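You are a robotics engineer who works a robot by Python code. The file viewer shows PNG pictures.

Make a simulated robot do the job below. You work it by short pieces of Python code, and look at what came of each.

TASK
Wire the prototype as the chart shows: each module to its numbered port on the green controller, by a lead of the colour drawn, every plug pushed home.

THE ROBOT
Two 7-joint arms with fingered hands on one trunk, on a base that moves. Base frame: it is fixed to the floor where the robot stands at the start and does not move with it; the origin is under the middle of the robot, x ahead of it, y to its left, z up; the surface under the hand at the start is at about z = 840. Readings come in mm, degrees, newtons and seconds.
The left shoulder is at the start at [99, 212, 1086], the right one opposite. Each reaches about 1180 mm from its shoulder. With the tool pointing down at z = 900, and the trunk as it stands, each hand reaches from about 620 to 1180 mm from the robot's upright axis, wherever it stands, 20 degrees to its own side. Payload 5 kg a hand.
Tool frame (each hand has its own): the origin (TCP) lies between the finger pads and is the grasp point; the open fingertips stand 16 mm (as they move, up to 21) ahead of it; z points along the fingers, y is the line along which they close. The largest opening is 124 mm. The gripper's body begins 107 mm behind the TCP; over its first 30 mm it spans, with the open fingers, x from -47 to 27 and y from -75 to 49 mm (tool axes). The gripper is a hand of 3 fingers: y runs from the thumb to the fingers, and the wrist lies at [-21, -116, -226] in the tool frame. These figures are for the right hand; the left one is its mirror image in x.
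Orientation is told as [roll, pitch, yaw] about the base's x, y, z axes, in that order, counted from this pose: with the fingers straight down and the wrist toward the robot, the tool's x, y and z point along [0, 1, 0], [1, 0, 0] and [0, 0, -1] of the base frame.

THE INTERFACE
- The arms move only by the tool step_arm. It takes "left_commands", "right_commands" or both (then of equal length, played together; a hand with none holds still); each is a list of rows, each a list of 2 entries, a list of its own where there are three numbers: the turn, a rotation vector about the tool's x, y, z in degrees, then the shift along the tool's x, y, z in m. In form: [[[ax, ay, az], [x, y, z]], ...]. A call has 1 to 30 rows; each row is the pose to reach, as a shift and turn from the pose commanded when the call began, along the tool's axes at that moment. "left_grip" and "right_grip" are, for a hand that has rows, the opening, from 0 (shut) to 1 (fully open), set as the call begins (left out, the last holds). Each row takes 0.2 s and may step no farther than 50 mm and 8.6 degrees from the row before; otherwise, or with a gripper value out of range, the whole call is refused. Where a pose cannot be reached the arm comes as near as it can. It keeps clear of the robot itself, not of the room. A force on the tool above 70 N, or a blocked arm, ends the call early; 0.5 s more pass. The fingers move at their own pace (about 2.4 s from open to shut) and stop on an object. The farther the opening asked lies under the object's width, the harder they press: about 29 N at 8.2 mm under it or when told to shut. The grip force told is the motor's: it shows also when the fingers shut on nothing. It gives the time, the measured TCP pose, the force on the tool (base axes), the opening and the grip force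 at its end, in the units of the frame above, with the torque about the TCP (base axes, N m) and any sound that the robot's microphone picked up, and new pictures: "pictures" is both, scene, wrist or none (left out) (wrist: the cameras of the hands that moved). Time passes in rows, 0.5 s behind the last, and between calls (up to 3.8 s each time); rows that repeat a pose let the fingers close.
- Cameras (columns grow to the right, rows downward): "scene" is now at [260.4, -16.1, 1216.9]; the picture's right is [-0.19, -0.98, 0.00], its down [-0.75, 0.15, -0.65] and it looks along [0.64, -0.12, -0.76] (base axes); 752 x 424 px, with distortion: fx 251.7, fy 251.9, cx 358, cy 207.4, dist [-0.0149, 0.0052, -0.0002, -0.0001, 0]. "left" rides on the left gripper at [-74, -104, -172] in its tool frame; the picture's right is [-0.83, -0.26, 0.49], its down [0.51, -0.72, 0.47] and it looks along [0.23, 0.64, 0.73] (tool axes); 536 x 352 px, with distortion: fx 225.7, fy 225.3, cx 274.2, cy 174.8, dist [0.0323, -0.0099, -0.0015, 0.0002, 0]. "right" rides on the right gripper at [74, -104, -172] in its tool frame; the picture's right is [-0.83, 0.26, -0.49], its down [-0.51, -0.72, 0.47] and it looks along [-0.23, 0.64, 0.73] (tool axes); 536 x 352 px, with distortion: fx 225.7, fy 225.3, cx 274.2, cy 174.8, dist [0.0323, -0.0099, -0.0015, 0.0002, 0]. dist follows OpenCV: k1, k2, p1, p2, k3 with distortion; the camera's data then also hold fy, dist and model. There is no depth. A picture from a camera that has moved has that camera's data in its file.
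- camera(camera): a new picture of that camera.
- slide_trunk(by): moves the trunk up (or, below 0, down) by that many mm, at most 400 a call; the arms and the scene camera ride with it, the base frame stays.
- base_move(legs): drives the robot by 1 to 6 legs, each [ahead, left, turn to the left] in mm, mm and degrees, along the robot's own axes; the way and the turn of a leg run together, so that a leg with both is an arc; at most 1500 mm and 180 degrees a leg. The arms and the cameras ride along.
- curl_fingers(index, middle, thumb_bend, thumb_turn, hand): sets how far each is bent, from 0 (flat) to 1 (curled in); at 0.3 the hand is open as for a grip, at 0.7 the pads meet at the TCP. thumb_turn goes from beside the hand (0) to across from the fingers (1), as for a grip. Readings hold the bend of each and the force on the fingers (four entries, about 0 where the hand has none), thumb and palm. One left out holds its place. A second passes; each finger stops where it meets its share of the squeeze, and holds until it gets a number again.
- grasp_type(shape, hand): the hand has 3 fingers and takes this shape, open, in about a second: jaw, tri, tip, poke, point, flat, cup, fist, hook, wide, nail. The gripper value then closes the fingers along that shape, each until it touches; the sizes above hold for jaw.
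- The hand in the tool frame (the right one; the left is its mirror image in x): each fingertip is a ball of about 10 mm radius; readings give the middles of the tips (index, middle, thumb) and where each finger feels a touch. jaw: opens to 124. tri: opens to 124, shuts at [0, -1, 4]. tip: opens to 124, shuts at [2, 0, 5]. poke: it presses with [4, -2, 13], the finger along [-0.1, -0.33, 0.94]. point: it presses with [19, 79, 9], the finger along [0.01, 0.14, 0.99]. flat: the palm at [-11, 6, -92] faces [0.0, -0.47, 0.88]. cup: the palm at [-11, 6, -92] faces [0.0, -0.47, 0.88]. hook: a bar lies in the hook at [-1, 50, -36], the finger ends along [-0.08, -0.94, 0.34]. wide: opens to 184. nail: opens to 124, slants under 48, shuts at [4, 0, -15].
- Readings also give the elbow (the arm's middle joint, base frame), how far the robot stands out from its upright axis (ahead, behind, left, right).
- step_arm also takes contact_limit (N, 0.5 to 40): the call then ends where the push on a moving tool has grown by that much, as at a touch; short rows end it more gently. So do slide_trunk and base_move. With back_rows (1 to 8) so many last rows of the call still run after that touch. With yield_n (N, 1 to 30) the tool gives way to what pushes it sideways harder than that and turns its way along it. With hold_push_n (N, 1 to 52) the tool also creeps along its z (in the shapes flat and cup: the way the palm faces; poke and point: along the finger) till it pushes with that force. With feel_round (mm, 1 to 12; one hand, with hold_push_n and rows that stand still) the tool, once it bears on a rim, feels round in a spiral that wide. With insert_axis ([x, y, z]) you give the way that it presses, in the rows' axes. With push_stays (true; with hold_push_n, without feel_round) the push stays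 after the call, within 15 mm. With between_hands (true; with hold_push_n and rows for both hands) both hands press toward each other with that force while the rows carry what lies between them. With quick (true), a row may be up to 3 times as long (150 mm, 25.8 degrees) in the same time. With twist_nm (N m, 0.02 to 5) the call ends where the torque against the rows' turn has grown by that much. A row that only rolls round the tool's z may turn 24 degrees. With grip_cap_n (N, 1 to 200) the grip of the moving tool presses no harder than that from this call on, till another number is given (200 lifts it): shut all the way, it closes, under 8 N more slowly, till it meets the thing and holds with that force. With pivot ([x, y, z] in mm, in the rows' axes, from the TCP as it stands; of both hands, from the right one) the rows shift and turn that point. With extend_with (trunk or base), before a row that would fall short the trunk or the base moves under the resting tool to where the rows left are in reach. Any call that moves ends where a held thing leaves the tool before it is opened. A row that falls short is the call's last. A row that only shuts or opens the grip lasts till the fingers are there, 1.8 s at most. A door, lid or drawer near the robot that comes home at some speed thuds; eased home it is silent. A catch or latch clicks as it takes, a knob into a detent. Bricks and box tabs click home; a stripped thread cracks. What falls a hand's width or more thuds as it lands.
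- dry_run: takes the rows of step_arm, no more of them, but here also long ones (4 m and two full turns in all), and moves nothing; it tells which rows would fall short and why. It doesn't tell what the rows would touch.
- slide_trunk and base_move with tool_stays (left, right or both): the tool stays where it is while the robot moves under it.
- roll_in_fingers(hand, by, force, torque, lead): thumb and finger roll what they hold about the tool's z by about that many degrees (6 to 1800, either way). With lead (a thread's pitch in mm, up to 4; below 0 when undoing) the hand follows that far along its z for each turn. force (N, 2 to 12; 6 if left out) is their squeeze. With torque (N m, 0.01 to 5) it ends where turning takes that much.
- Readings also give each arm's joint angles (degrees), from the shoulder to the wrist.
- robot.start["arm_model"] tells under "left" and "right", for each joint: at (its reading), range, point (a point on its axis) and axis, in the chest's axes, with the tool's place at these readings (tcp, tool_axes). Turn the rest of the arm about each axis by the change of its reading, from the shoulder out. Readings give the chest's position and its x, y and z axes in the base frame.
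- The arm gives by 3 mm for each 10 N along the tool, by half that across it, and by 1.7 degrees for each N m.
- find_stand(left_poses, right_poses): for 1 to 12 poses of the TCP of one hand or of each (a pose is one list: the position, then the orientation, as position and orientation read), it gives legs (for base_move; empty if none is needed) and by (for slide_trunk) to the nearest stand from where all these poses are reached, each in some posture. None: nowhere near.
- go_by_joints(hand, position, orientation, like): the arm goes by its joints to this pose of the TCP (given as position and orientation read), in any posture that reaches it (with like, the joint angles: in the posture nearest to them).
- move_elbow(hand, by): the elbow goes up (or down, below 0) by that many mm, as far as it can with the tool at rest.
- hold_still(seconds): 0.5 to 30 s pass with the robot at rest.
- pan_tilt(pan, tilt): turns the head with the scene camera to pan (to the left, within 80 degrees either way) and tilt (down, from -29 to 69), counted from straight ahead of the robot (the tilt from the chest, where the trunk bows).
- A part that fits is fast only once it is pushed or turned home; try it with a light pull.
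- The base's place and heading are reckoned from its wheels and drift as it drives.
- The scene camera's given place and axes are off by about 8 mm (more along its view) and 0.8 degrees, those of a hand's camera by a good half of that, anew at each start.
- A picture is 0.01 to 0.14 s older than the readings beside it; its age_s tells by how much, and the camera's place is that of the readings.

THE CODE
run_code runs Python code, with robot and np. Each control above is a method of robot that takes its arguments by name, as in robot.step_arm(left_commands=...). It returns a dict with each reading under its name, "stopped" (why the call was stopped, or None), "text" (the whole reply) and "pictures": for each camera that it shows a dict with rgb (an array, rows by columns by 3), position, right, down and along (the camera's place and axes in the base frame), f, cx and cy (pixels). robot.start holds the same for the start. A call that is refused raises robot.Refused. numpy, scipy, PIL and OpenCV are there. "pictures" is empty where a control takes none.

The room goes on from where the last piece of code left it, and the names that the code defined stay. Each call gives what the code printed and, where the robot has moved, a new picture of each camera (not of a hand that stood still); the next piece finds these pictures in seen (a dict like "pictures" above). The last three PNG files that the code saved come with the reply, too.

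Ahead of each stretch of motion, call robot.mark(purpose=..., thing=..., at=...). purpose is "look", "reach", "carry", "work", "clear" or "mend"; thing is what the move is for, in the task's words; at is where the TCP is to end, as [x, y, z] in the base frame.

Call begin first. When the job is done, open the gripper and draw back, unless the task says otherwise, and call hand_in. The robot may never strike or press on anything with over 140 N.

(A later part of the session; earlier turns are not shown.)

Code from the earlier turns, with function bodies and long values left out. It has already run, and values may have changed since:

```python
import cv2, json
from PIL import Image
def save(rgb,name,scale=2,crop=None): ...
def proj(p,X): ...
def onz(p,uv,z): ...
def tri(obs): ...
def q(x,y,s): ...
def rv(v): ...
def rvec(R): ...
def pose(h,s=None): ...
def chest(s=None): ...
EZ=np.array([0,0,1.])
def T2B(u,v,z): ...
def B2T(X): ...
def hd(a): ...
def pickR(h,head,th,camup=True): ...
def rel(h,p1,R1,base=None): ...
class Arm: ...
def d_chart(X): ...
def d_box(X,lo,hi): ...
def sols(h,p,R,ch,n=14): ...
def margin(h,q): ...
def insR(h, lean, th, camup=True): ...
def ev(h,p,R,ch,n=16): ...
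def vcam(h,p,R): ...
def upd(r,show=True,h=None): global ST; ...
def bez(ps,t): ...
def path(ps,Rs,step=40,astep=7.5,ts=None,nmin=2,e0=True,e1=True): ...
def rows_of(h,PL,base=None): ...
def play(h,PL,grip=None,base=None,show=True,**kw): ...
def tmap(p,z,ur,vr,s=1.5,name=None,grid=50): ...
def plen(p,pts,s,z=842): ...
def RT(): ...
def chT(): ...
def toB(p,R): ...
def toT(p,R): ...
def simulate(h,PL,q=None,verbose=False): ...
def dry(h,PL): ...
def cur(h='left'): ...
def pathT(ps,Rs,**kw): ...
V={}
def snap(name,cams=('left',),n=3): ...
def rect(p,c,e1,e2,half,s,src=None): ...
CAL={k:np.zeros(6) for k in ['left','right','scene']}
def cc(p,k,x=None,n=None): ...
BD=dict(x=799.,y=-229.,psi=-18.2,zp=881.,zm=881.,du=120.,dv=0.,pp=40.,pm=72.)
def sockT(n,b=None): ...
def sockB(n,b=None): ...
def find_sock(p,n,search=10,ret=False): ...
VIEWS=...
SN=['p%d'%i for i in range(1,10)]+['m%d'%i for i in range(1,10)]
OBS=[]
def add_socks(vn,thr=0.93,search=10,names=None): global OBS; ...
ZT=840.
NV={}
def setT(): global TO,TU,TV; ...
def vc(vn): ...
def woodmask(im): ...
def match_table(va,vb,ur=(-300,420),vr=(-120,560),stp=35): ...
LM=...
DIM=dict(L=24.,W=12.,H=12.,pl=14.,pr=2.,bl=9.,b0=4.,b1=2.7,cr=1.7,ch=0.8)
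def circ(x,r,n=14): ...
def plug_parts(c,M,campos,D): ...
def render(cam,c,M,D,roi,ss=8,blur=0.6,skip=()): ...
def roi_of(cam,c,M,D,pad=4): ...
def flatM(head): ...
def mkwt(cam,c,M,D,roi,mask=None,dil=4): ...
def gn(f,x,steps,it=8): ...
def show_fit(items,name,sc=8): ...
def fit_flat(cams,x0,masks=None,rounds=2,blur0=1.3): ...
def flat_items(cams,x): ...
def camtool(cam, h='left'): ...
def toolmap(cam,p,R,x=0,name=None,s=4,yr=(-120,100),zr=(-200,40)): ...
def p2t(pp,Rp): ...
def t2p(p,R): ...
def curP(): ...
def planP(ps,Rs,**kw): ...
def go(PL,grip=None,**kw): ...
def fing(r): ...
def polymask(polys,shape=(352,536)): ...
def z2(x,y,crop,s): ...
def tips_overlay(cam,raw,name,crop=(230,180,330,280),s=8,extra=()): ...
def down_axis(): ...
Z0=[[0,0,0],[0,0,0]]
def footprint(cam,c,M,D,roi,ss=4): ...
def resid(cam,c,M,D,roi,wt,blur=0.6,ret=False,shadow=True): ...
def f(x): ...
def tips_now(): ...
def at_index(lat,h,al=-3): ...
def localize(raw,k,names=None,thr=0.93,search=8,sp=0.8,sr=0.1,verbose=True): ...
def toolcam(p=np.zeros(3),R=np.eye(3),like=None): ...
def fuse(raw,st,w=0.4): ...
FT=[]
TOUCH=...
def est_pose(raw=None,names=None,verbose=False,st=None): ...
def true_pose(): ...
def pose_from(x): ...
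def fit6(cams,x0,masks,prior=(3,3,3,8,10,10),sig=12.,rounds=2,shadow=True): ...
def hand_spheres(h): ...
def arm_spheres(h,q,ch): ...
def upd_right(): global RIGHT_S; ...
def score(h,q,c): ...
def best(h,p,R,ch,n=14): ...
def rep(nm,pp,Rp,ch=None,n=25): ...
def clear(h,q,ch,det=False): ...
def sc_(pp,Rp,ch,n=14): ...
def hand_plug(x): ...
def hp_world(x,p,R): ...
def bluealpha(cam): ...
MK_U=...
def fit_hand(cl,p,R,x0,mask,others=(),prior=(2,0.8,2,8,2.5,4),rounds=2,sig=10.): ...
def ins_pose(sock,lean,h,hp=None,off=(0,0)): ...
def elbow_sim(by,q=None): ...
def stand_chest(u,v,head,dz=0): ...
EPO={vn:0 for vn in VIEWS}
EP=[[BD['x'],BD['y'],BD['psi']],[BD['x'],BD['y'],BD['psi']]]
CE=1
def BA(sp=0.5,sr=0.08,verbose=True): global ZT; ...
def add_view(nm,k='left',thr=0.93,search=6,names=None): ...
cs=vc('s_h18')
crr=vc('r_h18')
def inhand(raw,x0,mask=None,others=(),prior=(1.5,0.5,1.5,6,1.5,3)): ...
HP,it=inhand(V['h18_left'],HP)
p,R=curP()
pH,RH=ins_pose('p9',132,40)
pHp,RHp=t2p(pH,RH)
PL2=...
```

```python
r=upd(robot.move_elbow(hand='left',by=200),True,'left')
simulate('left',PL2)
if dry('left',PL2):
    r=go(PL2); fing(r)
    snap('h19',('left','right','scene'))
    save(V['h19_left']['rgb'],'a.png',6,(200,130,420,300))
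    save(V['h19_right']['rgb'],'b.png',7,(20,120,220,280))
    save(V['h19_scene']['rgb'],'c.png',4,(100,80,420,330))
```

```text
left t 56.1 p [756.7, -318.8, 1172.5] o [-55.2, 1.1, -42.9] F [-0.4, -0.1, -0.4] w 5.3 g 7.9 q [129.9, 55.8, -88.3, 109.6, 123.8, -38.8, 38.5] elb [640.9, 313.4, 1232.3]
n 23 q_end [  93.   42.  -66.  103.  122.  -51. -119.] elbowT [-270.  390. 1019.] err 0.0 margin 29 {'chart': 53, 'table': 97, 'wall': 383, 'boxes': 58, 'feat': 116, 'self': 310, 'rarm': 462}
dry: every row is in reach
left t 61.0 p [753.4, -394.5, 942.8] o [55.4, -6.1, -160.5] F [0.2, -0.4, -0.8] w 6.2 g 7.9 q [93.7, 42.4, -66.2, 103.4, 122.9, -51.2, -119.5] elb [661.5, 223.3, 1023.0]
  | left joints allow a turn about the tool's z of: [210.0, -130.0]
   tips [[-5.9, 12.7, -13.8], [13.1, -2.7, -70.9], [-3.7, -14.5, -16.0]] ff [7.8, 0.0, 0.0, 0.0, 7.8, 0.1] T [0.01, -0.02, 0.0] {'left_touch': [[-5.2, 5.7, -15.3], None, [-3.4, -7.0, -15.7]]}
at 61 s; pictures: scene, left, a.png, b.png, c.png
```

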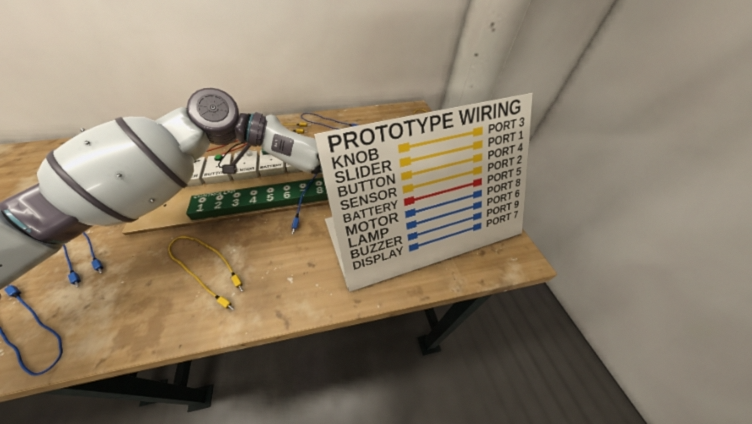

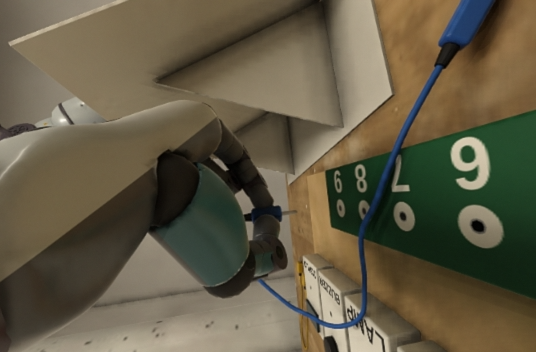

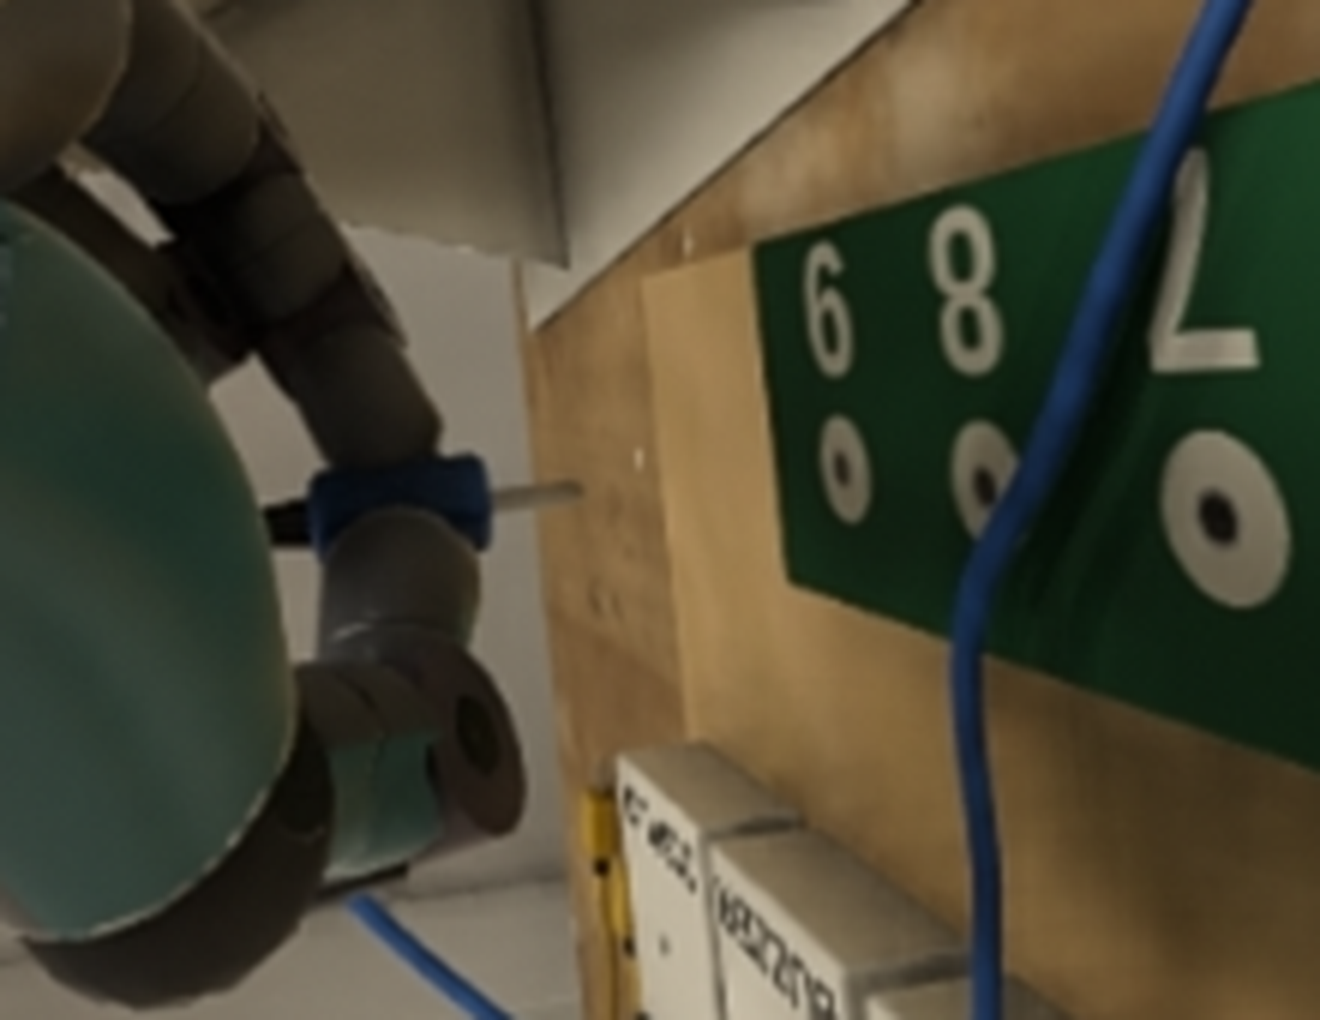

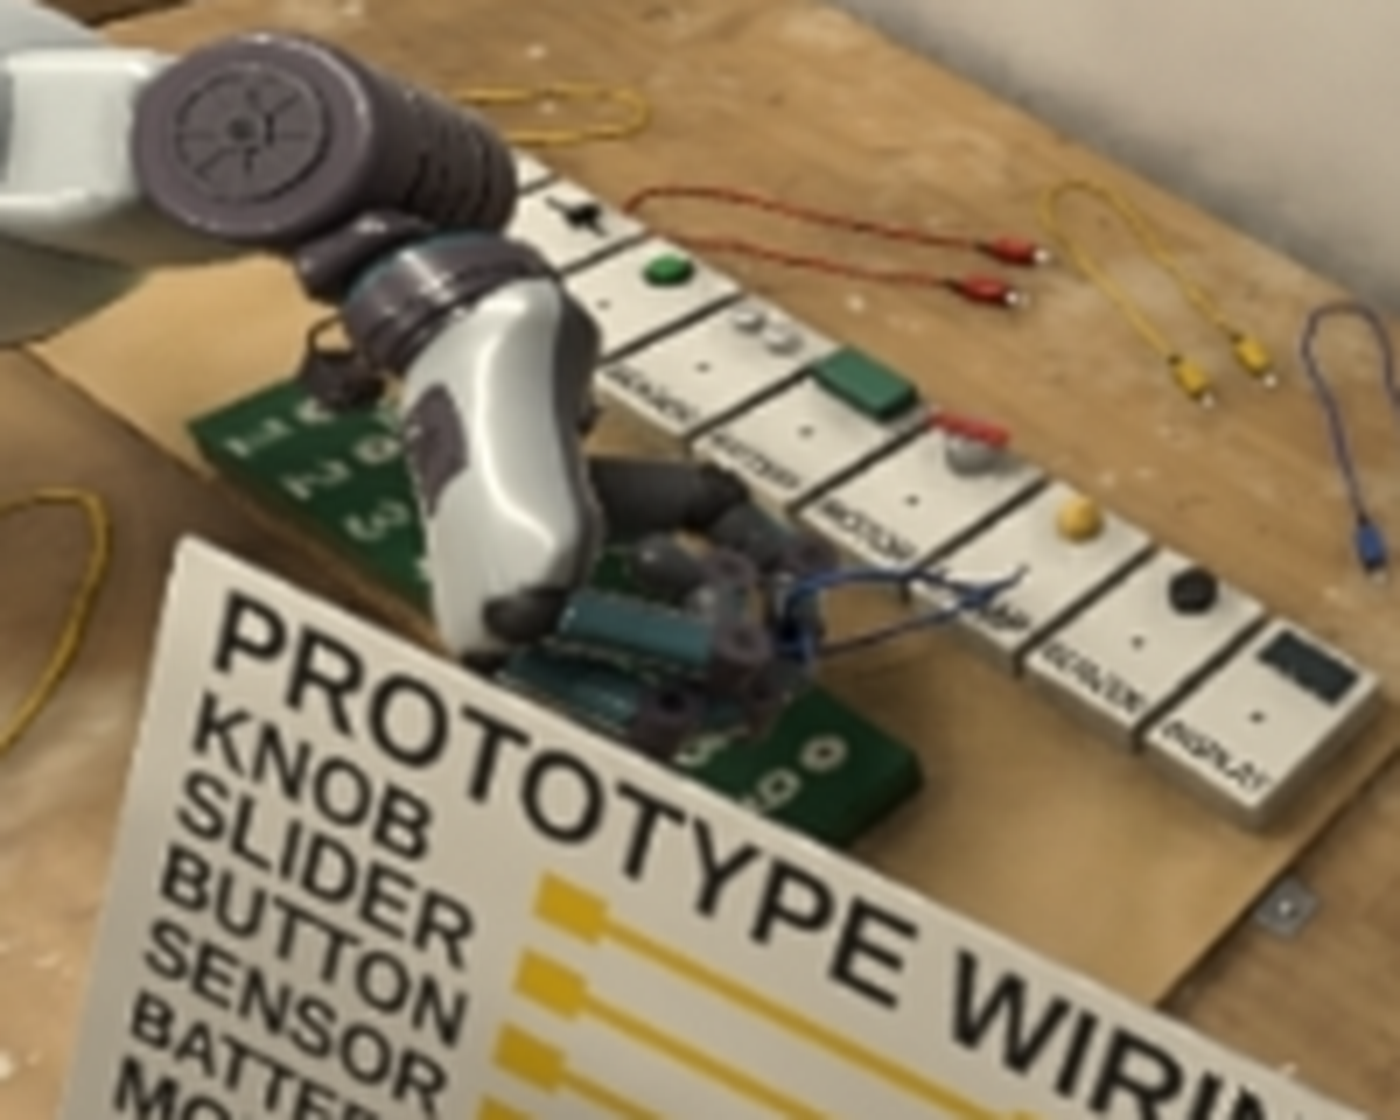

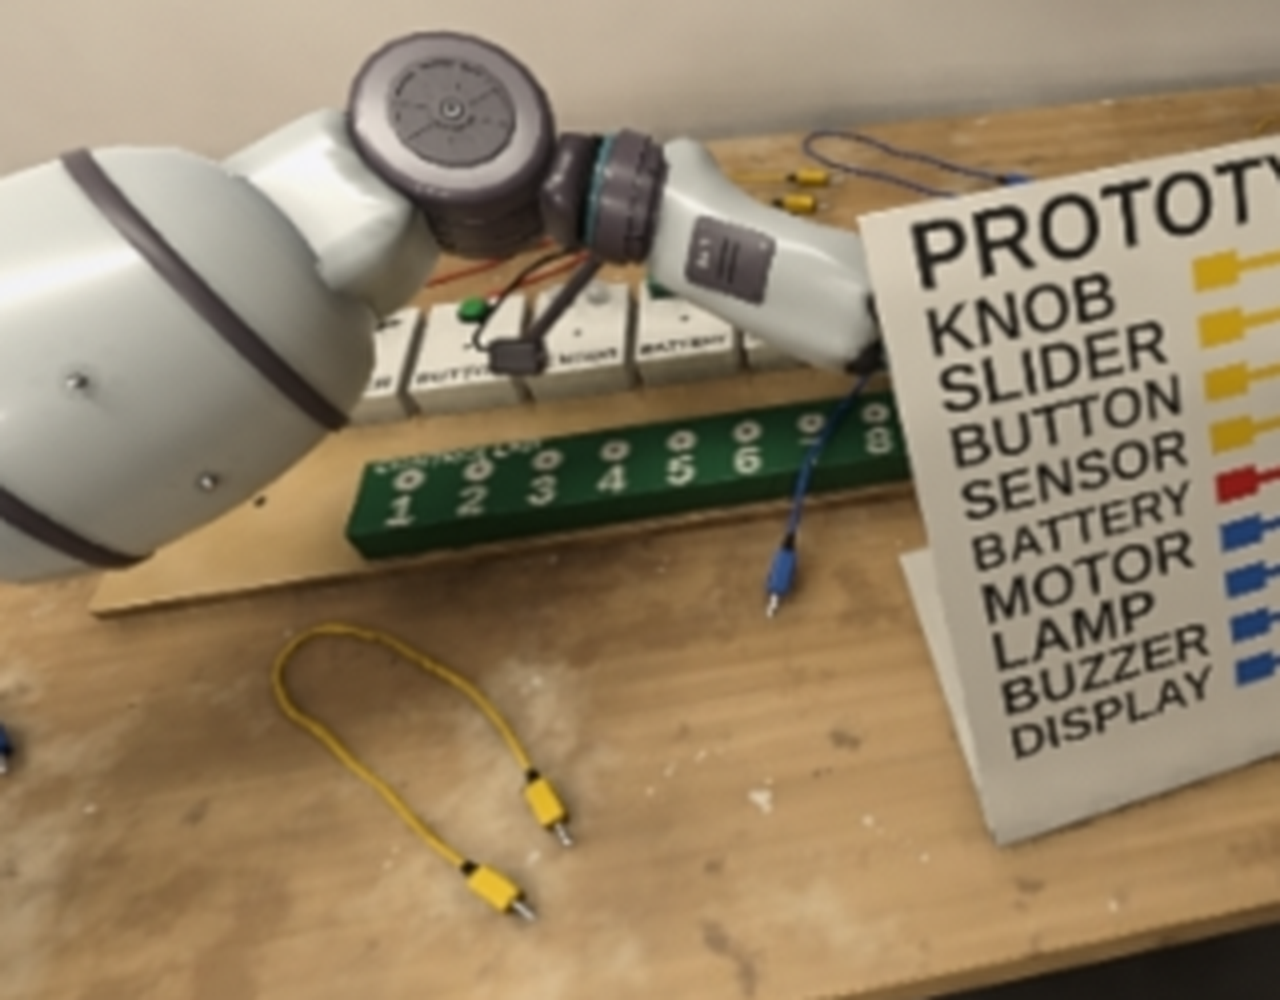

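```python
print(add_view('h19','left',0.9,8)); BA()
HP,it=inhand(V['h19_left'],[-4.9,-1.2,-12,34.3,-9,-6],prior=(1.5,0.3,1.5,6,0.7,3)); show_fit(it,'a.png')
pB,RB,cl=est_pose(V['h19_left'],verbose=True)
p,R=toT(pB,RB); c_,M_=hp_world(HP,p,R); print('tip rel',(c_+27.4*M_[:,0]-sockT('p9')).round(1),'axis',M_[:,0].round(3))
crr=localize(V['h19_right'],'right',thr=0.9)
show_fit([(cl,*hp_world(HP,pB,RB),DIM),(crr,*hp_world(HP,pB,RB),DIM)],'a.png')
print('cam',B2T(cl['position']).round())
```

```text
['p6', 'p7', 'p9']
left [ 1.27  0.37  3.55 -0.31  0.01  0.18] +- [0.38 0.35 0.56 0.04 0.06 0.06] it 8
{'x': 799.43, 'y': -230.47, 'psi': -17.76, 'zp': 878.84, 'zm': 879.09, 'du': 120.04, 'dv': 0.2, 'pp': 40.0, 'pm': 72.0} ZT 840.98
worst [(0.08, 's0'), (0.28, 'ft_u'), (0.44, 'ft_v')] new n {'r_h18': [-0.03, -0.07, 0.39, -0.03, 0.05, -0.04], 's_h18': [0.08, 0.01, -0.02, -0.03, 0.01, 0.03], 'l_h19': [-0.33, -0.04, 0.06, 0.03, -0.01, 0.0]}
in hand [ -4.6  -1.1 -12.4  29.2  -8.6  -5.6] tip [-28.2  -5.1   0.8]
left ['p6', 'p7', 'p9'] n [-0.38 -0.02  0.03  0.03  0.    0.01] rms 0.05
tip rel [-1.1  2.8 40.7] axis [-0.023  0.1   -0.995]
right ['p9', 'm4', 'm5', 'm6', 'm8', 'm9'] n [-0.29 -0.06  0.53  0.    0.01 -0.06] rms 0.08
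cam [-20.  37. 967.]
at 61 s; pictures: a.png
```

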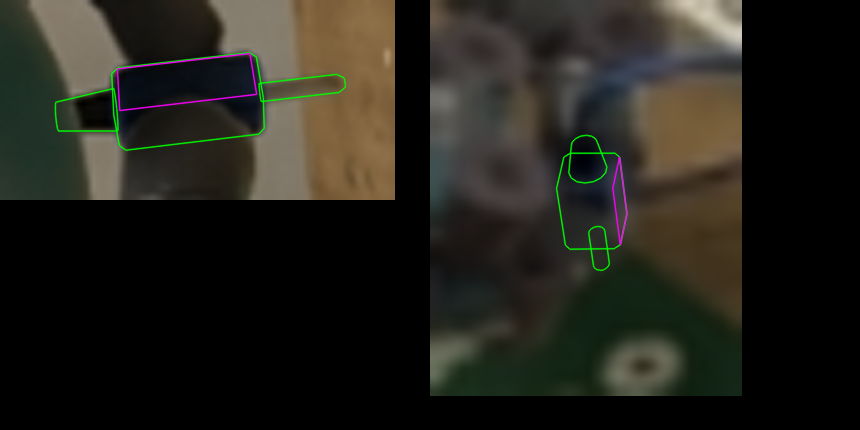

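```python
def pivoted(hp,dth):
    """in-hand pose after pivoting about the pinch line by dth (raising theta)"""
    c_,M_=hand_plug(hp); sg=1 if hp[3]>0 else -1; s=M_[:,1]; pm=np.array([-4.5,-1.2,-15.5]); best_=None
    for k in (1,-1):
        Q=rv(s*dth*k); M2=Q@M_
        if best_ is None or (M2[2,0]-best_[1][2,0])*np.sign(dth+1e-9)>0: best_=(pm+Q@(c_-pm),M2)
    return best_
def ins_poses(sock,lean,hp,dth=0.):
    c2,M2=pivoted(hp,dth); n=hd(lean); a=-EZ; R=np.c_[a,np.cross(n,a),n]@M2.T
    c_,M_=hand_plug(hp)
    return sockT(sock)-R@(c_+27.4*M_[:,0]), sockT(sock)-R@(c2+27.4*M2[:,0]), R   # tip at mouth as held; tip at mouth once upright
pe,pv,Ri=ins_poses('p9',132,HP,4); print(pe,pv,pv-pe)
p,R=toT(*true_pose())
robot.mark(purpose='work',thing='blue plug into port 9',at=T2B(*(pv-15*EZ)).round().tolist())
PL=pathT([p,pe+EZ*18,pe+EZ*4.5],[R,Ri,Ri],ts=[0,.6,1],step=12)
simulate('left',PL); r=go(PL); fing(r)
def look_in(nm,sock,hp,mask=None,prior=(1.0,0.3,1.0,6,0.7,3),name='a.png',names=None):
    raw=snap(nm,('left',),4); hp,it=inhand(raw,hp,mask,prior=prior)
    pB,RB,cl=est_pose(raw,names,verbose=True); p,R=toT(pB,RB); c_,M_=hp_world(hp,p,R); tip=c_+27.4*M_[:,0]
    print('tip rel',(tip-sockT(sock)).round(1),'axis',M_[:,0].round(3))
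    uv=proj(cl,T2B(*tip))[0]; x0,y0=int(uv[0])-60,int(uv[1])-35; s=10
    im=np.asarray(raw['rgbf'])[y0:y0+70,x0:x0+100]; im=np.clip((im/255)**0.7*255,0,255).astype(np.uint8); im=cv2.resize(im,None,fx=s,fy=s,interpolation=cv2.INTER_CUBIC); im2=im.copy()
    for n,P in plug_parts(*hp_world(hp,pB,RB),np.asarray(cl['position']),DIM):
        if n in('pin','edge','boot'): cv2.polylines(im2,[cv2.convexHull((((proj(cl,P)-[x0,y0]+.5)*s-.5)*16).round().astype(np.int32))],True,(0,255,0),1,cv2.LINE_AA,4)
    t=np.linspace(0,2*np.pi,30)
    for rr in (2.2,8): cv2.polylines(im2,[(((proj(cl,[T2B(*(sockT(sock)+[rr*np.cos(x),rr*np.sin(x),0])) for x in t])-[x0,y0]+.5)*s-.5)*16).round().astype(np.int32)],True,(255,0,0),1,cv2.LINE_AA,4)
    Image.fromarray(np.concatenate([im,im2],1)).save(name)
    return hp,p,R
HP,p,R=look_in('h20','p9',np.r_[HP[:4],-8.7,HP[5]])
```

```text
[   7.82589733 -172.61985343  903.38220767] [   6.47119597 -171.11530514  903.27058347] [-1.35470136  1.50454829 -0.11162419]
n 3 q_end [  89.   42.  -65.  101.  125.  -51. -125.] elbowT [-279.  385.  994.] err 0.0 margin 39 {'chart': 88, 'table': 62, 'wall': 380, 'boxes': 20, 'feat': 105, 'self': 393, 'rarm': 496}
left t 62.0 p [754.0, -395.1, 906.8] o [56.9, -9.1, -160.6] F [-0.7, 0.1, -1.0] w 5.6 g 8.2 q [89.2, 41.7, -65.2, 100.9, 125.6, -50.7, -125.2] elb [649.9, 222.4, 991.0]
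  | left joints allow a turn about the tool's z of: [220.0, -140.0]
   tips [[-5.9, 12.7, -13.8], [13.1, -2.7, -70.9], [-3.7, -14.5, -16.0]] ff [8.1, 0.0, 0.1, 0.0, 8.0, 0.0] T [-0.01, 0.02, 0.01] {'left_touch': [[-5.0, 4.9, -15.1], None, [-4.1, -6.7, -16.5]]}
in hand [ -4.7  -1.2 -12.5  28.9  -9.2  -3.1] tip [-28.4  -5.6   0.6]
left ['p6', 'p7'] n [0.08 1.41 0.17 0.03 0.06 0.01] rms 0.08
tip rel [0.4 1.4 4. ] axis [-0.043  0.061 -0.997]
at 62 s; pictures: scene, left, a.png
```

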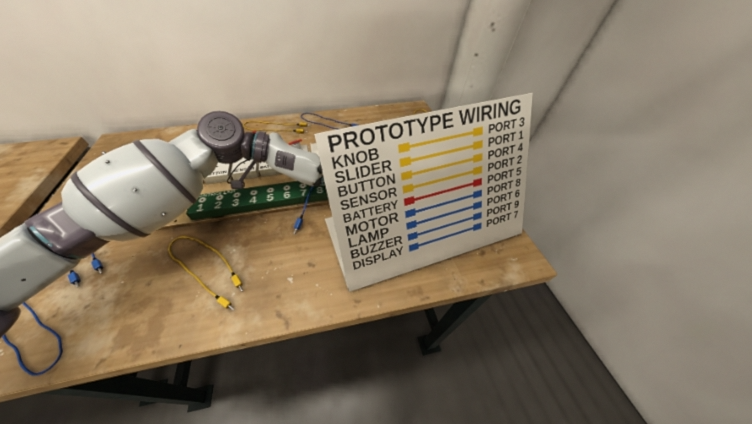

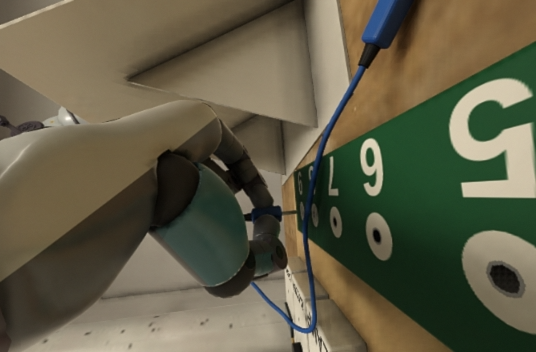

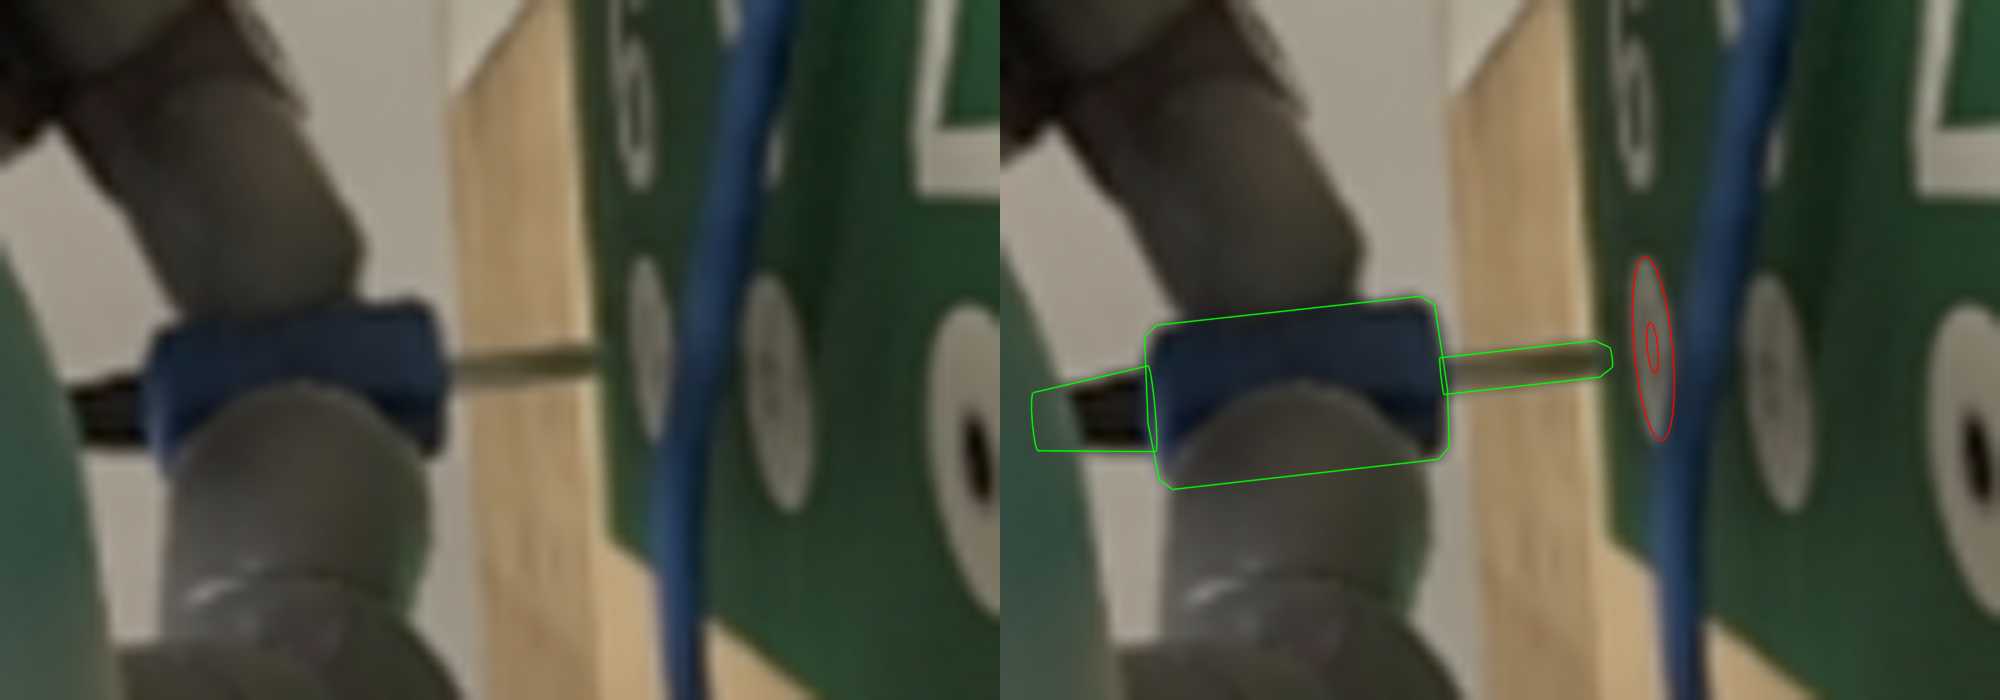

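```python
def tip_of(hp,p,R): c_,M_=hp_world(hp,p,R); return c_+27.4*M_[:,0]
def go_from(p,R,pts,Rs=None,**kw):
    PL=[toB(x_,R if Rs is None else Rs[i]) for i,x_ in enumerate(pts)]
    return play('left',PL,base=toB(p,R),**kw)
d=tip_of(HP,p,R)-sockT('p9'); p0=p-d-[0,-0.3,0]
r=go_from(p,R,[p0+EZ*h for h in [3,1.5,0,-1.5,-3,-4.5,-6]],contact_limit=2.5); fing(r)
HP1,p,R=look_in('h21','p9',HP)
```

```text
left t 64.5 p [754.4, -398.6, 898.5] o [56.9, -9.0, -160.6] F [0.8, 1.1, 2.5] w 5.7 g 9.1 q [88.6, 41.3, -65.1, 100.5, 125.1, -50.7, -125.6] elb [646.9, 218.9, 988.6]
  | left joints allow a turn about the tool's z of: [220.0, -140.0]
   tips [[-5.9, 12.7, -13.8], [13.1, -2.7, -70.9], [-3.7, -14.5, -16.0]] ff [8.4, 0.0, 0.0, 0.0, 8.4, 0.0] T [0.03, 0.02, 0.01] {'left_touch': [[-5.0, 4.4, -14.4], None, [-3.4, -7.3, -16.8]]}
in hand [ -4.7  -1.3 -12.9  27.4  -8.9  -2.5] tip [-28.7  -5.5  -0.4]
left ['p6', 'p7'] n [-0.87 -0.    0.03  0.07 -0.02  0.01] rms 0.06
tip rel [-0.1  0.2 -3.6] axis [-0.06   0.08  -0.995]
at 64 s; pictures: scene, left, a.png
```

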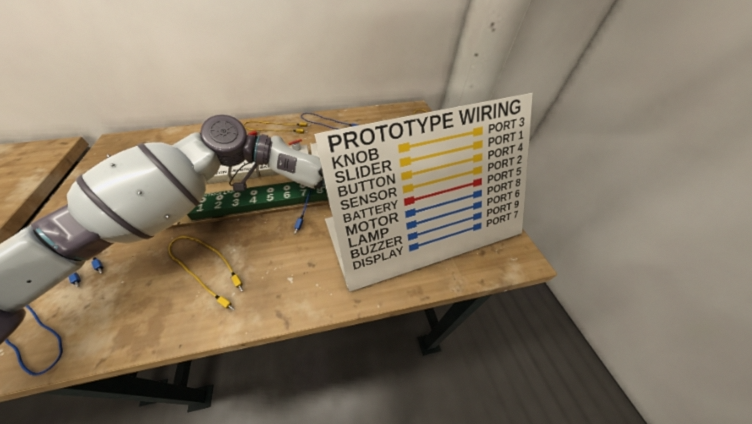

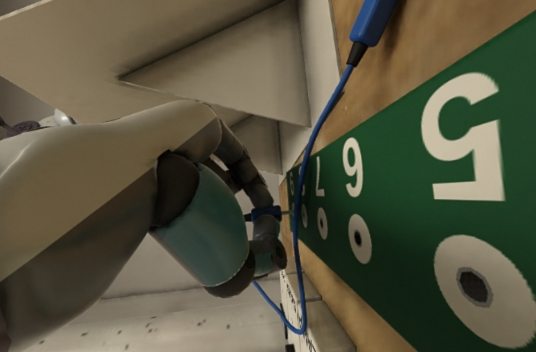

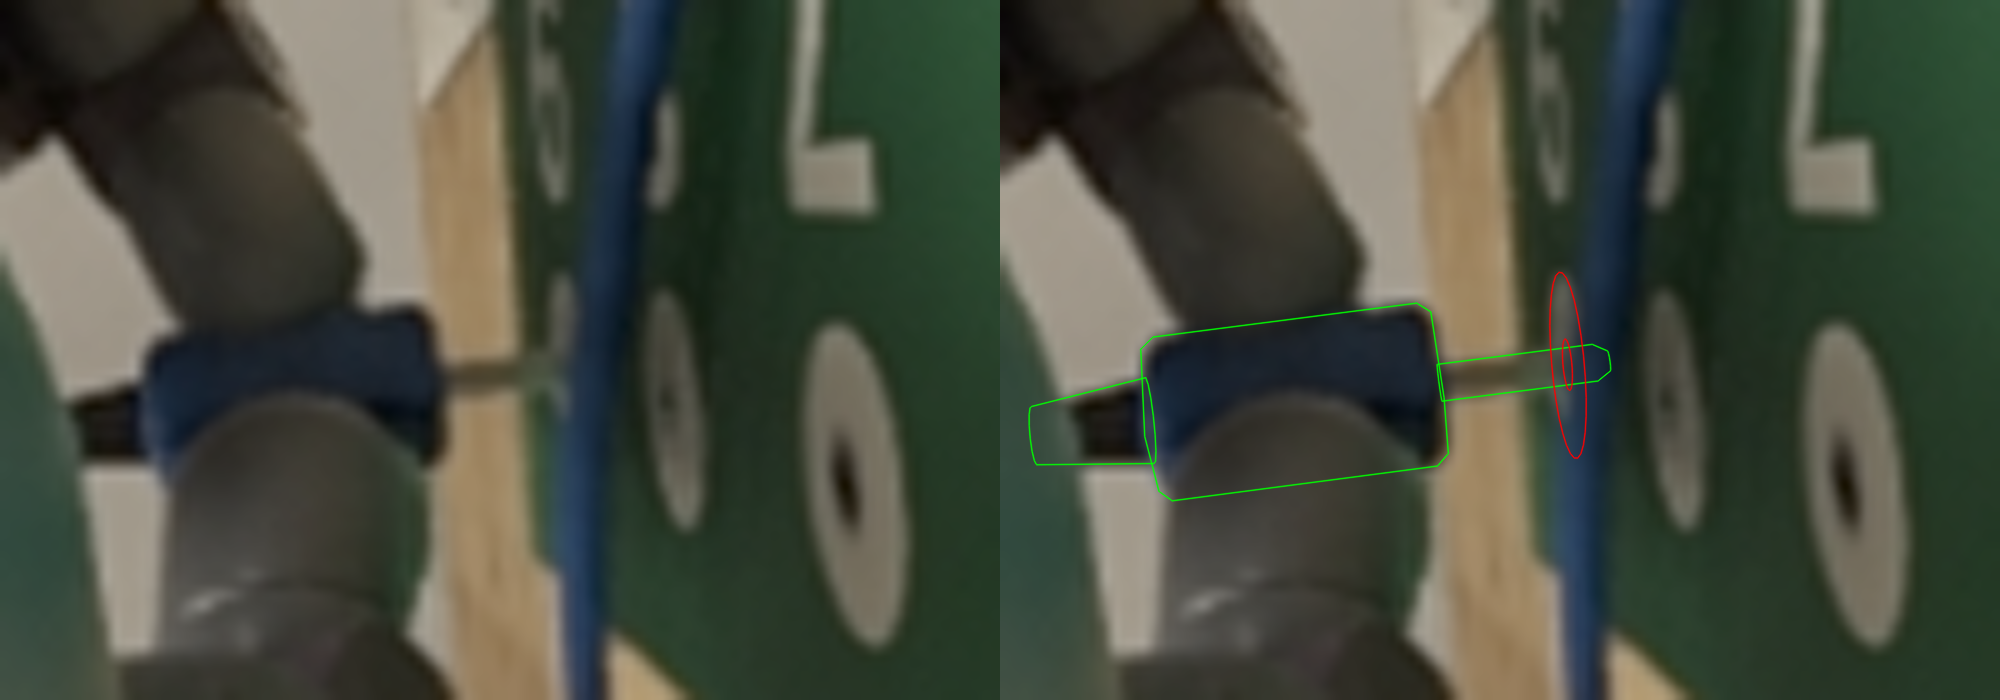

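```python
sh=np.array([-1.5,2.0,0])
r=go_from(p,R,[p+sh*0.5,p+sh]+[p+sh]*6,hold_push_n=12,insert_axis=(R.T@(-EZ)).tolist()); fing(r); print(r['text'][-600:])
HP1,p,R=look_in('h22','p9',np.r_[HP[:3],33,HP[4:]],prior=(2,0.3,2,6,0.7,3))
```

```text
left t 66.4 p [753.5, -395.0, 890.7] o [56.9, -9.0, -160.6] F [0.1, 0.3, 10.3] w 5.3 g 17.9 q [87.6, 41.3, -64.9, 100.3, 124.9, -50.8, -126.4] elb [645.4, 223.1, 982.3]
  | left joints allow a turn about the tool's z of: [220.0, -140.0]
   tips [[-5.9, 12.7, -13.8], [13.1, -2.7, -70.9], [-2.4, -13.9, -16.8]] ff [16.8, 0.0, 0.0, 0.0, 15.9, 0.1] T [0.11, 0.04, -0.01] {'left_touch': [[-3.6, 5.9, -11.7], None, [-4.8, -6.6, -13.6]]}
 0.3, 0.97]
right_finger forces: [0.0, 0.0, 0.0, 0.1, 0.0, 0.0]
right_fingertips: [[9.3, 71.4, 3.7], [-16.4, 71.7, 5.4], [0.2, -72.2, 1.9]]
right_joint angles: [104.9, 69.4, -16.0, 98.7, -80.0, 98.3, -158.5]
right_elbow: [144.2, -831.7, 1165.3]
left joints allow a turn about the tool's z of: [220.0, -140.0]
trunk travel left (down, up): [-375.0, 189.0]
robot x, y, heading: [101.3, -127.8, -18.1]
stands out: [771.0, 279.0, 596.0, 743.0]
chest position: [159.7, -149.5, 1191.0]
chest axes: [[0.8128, -0.2678, -0.5173], [0.3129, 0.9498, 0.0], [0.4914, -0.1619, 0.8558]]
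head pan, tilt: [-11.0, 49.6]
in hand [ -4.5  -1.2 -12.8  36.6  -9.1   0.7] tip [-26.2  -5.5   3.3]
left ['p6'] n [-0.31  0.88 -0.12 -0.02 -0.01  0.01] rms 0.01
tip rel [  1.6  -1.3 -12.2] axis [ 0.039 -0.044 -0.998]
at 66 s; pictures: scene, left, a.png
```

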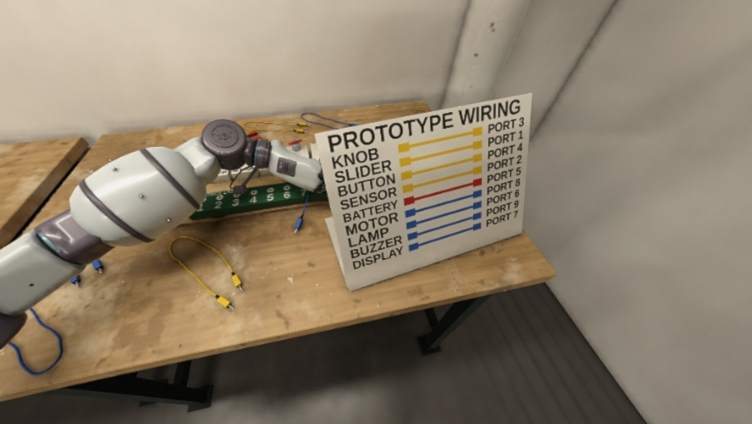

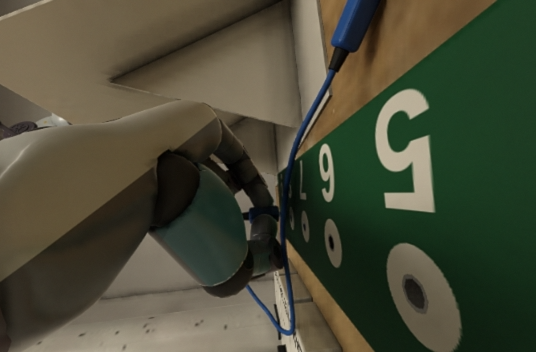

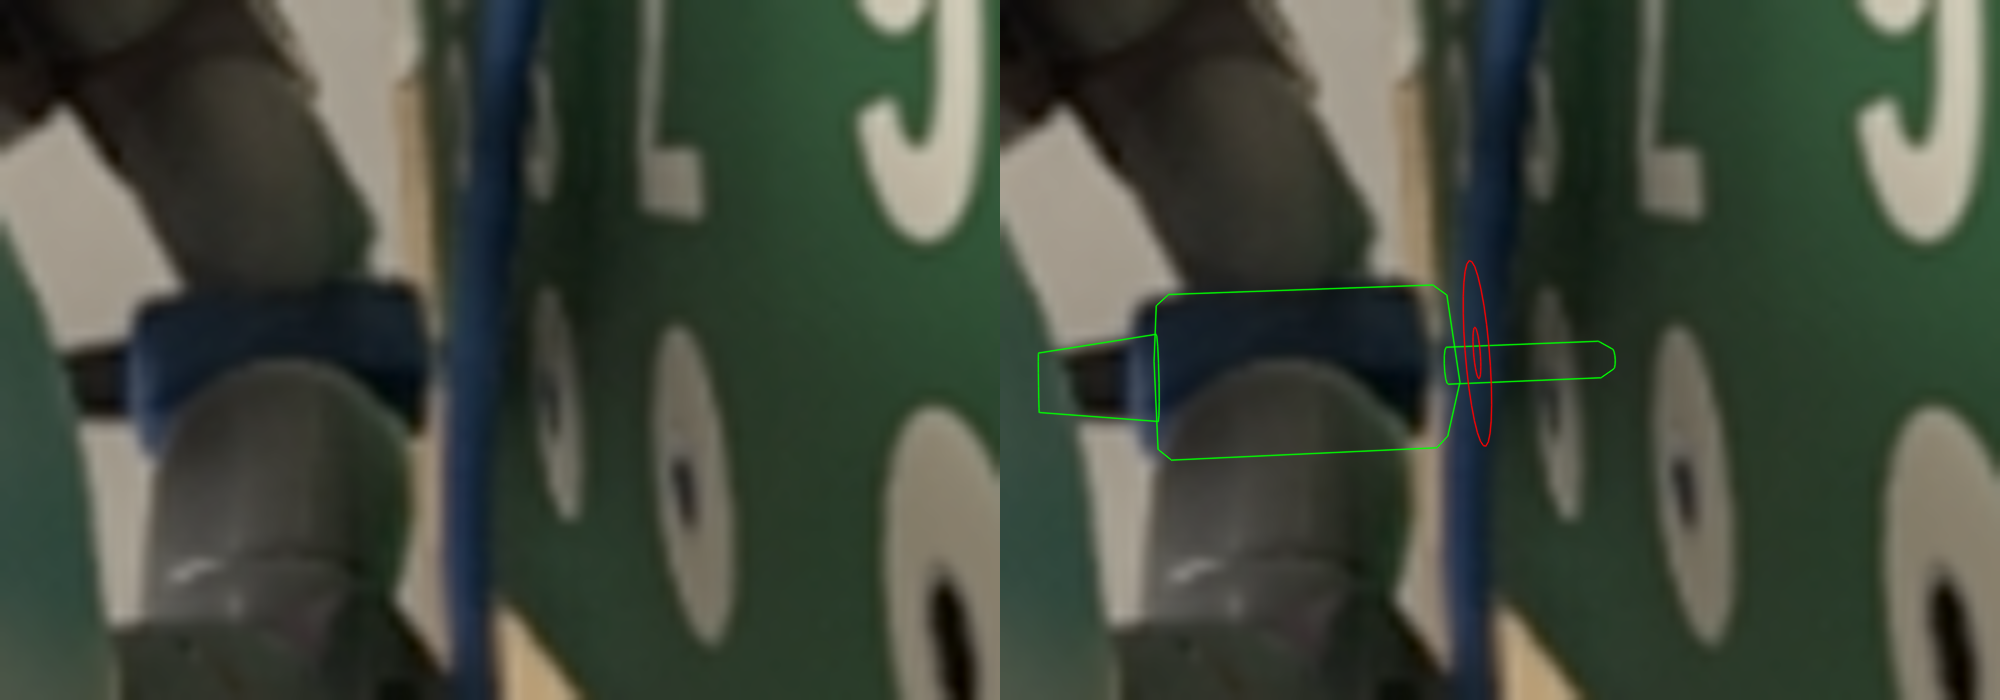

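```python
r=upd(robot.step_arm(left_commands=[Z0]*6,left_grip=0,grip_cap_n=200,hold_push_n=20,insert_axis=down_axis()),True,'left'); fing(r)
HP1,p,R=look_in('h23','p9',[-3,-1,-14.5,33,-9,0],prior=(2,0.3,2,3,0.7,3))
print(t2p(p,R)[0]-sockT('p9'))
```

```text
left t 67.9 p [754.7, -394.3, 884.2] o [56.8, -9.0, -160.5] F [2.3, 0.4, 17.9] w 5.0 g 28.4 q [87.0, 41.2, -64.7, 99.9, 124.6, -50.8, -126.9] elb [640.6, 221.3, 979.6]
  | left joints allow a turn about the tool's z of: [220.0, -140.0] | heard: snap
   tips [[-5.6, 12.5, -13.3], [13.1, -2.7, -70.9], [-0.2, -12.5, -18.2]] ff [28.0, 0.0, 0.0, 0.1, 28.5, 0.1] T [0.17, 0.12, 0.02] {'left_touch': [[-4.0, 5.7, -9.3], None, [-2.0, -6.0, -11.3]]}
in hand [ -3.1  -1.1 -15.3  36.1  -9.2   0.5] tip [-25.   -5.5   0.6]
left ['p6'] n [-0.48 -0.15  0.12  0.01 -0.01  0.  ] rms 0.01
tip rel [  1.2   0.5 -16.2] axis [ 0.033 -0.036 -0.999]
[-0.20689014  2.18401686 10.63646598]
at 68 s; pictures: scene, left, a.png
```

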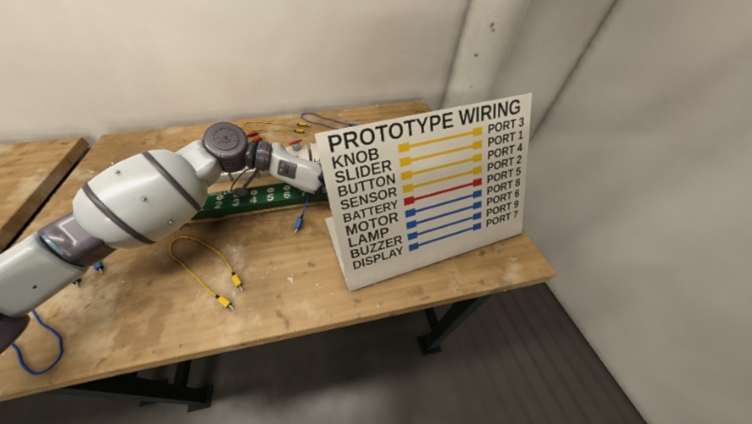

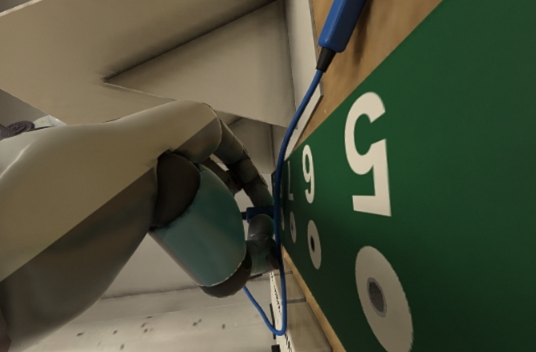

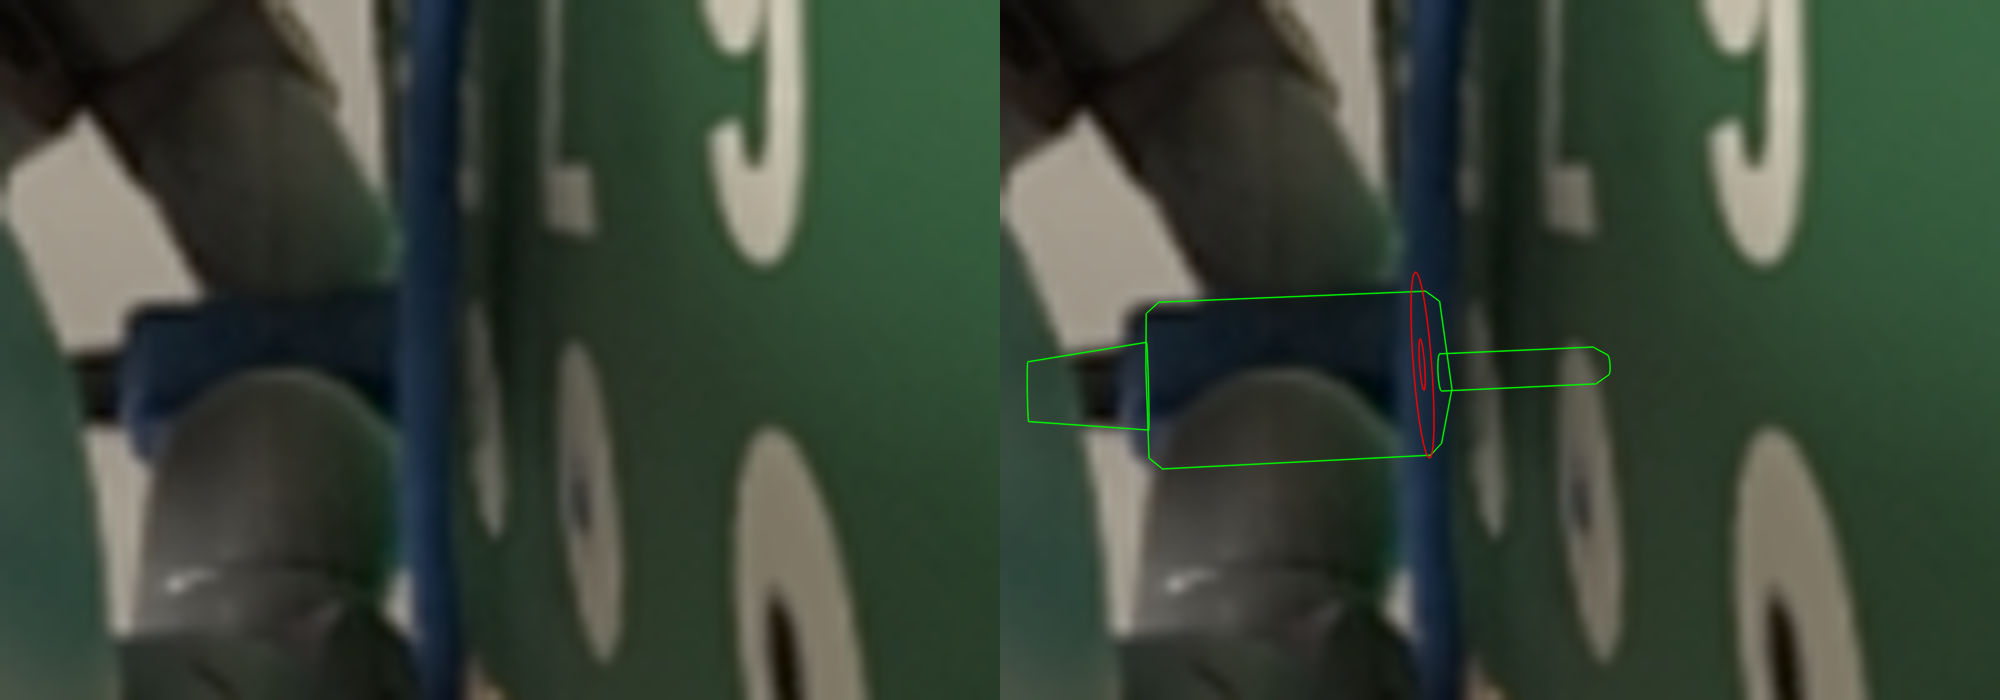

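```python
def shift_rows(ds):
    R=cur()[1]; return [[[0,0,0],(R.T@np.array(d,float)/1000).tolist()] for d in ds]
r=upd(robot.step_arm(left_commands=shift_rows([EZ*2.2,EZ*4.2,EZ*4.2])),True,'left'); fing(r)
print(curP()[0]-sockT('p9'))
```

```text
left t 68.6 p [754.6, -394.3, 884.3] o [56.9, -9.0, -160.6] F [1.0, 1.6, 7.7] w 4.9 g 28.8 q [87.0, 41.2, -64.6, 100.0, 124.5, -50.9, -126.6] elb [640.6, 221.3, 979.6]
  | left joints allow a turn about the tool's z of: [220.0, -140.0]
   tips [[-5.6, 12.5, -13.3], [13.1, -2.7, -70.9], [-0.2, -12.5, -18.2]] ff [27.5, 0.1, 0.1, 0.0, 28.1, 0.0] T [0.11, 0.05, -0.03] {'left_touch': [[-4.5, 5.9, -10.0], None, [-1.6, -5.8, -12.0]]}
[-0.48522673  3.01827563 10.96960615]
at 69 s; pictures: scene
```

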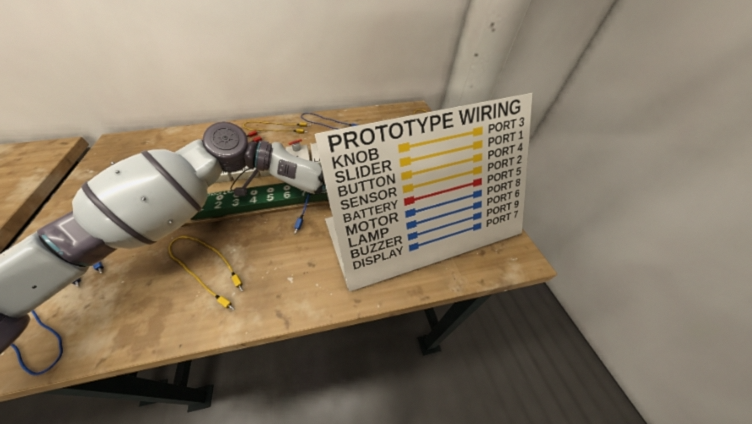

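```python
r=upd(robot.step_arm(left_commands=shift_rows([EZ*2.5,EZ*4.5,EZ*4.5,EZ*4.5])),True,'left'); fing(r)
print(curP()[0]-sockT('p9'))
HP1,p,R=look_in('h24','p9',[-2,-1,-16.5,33,-9,0],prior=(2,0.3,2,3,0.7,3))
save(V['h24_left']['rgb'],'b.png',3)
```

```text
left t 69.8 p [754.4, -395.5, 886.2] o [57.0, -8.9, -160.6] F [1.6, 2.9, 0.3] w 3.9 g 28.9 q [87.0, 41.2, -64.4, 100.1, 124.5, -51.0, -126.6] elb [640.6, 221.3, 979.6]
  | left joints allow a turn about the tool's z of: [220.0, -140.0]
   tips [[-6.7, 11.4, -13.0], [13.1, -2.7, -70.9], [-0.7, -14.2, -18.2]] ff [27.5, 0.1, 0.1, 0.0, 27.6, 0.0] T [-0.04, -0.04, -0.02] {'left_touch': [[-5.3, 5.5, -11.0], None, [-5.1, -5.9, -12.4]]}
[ 0.20548219  1.63159711 12.63968396]
in hand [ -4.9  -1.4 -15.8  31.7  -9.4   0.1] tip [-27.9  -5.9  -1.6]
left ['p6'] n [ 0.02  0.84 -0.19 -0.02  0.    0.  ] rms 0.01
tip rel [ -0.3   2.9 -15.5] axis [-0.007  0.025 -1.   ]
at 70 s; pictures: scene, a.png, b.png
```

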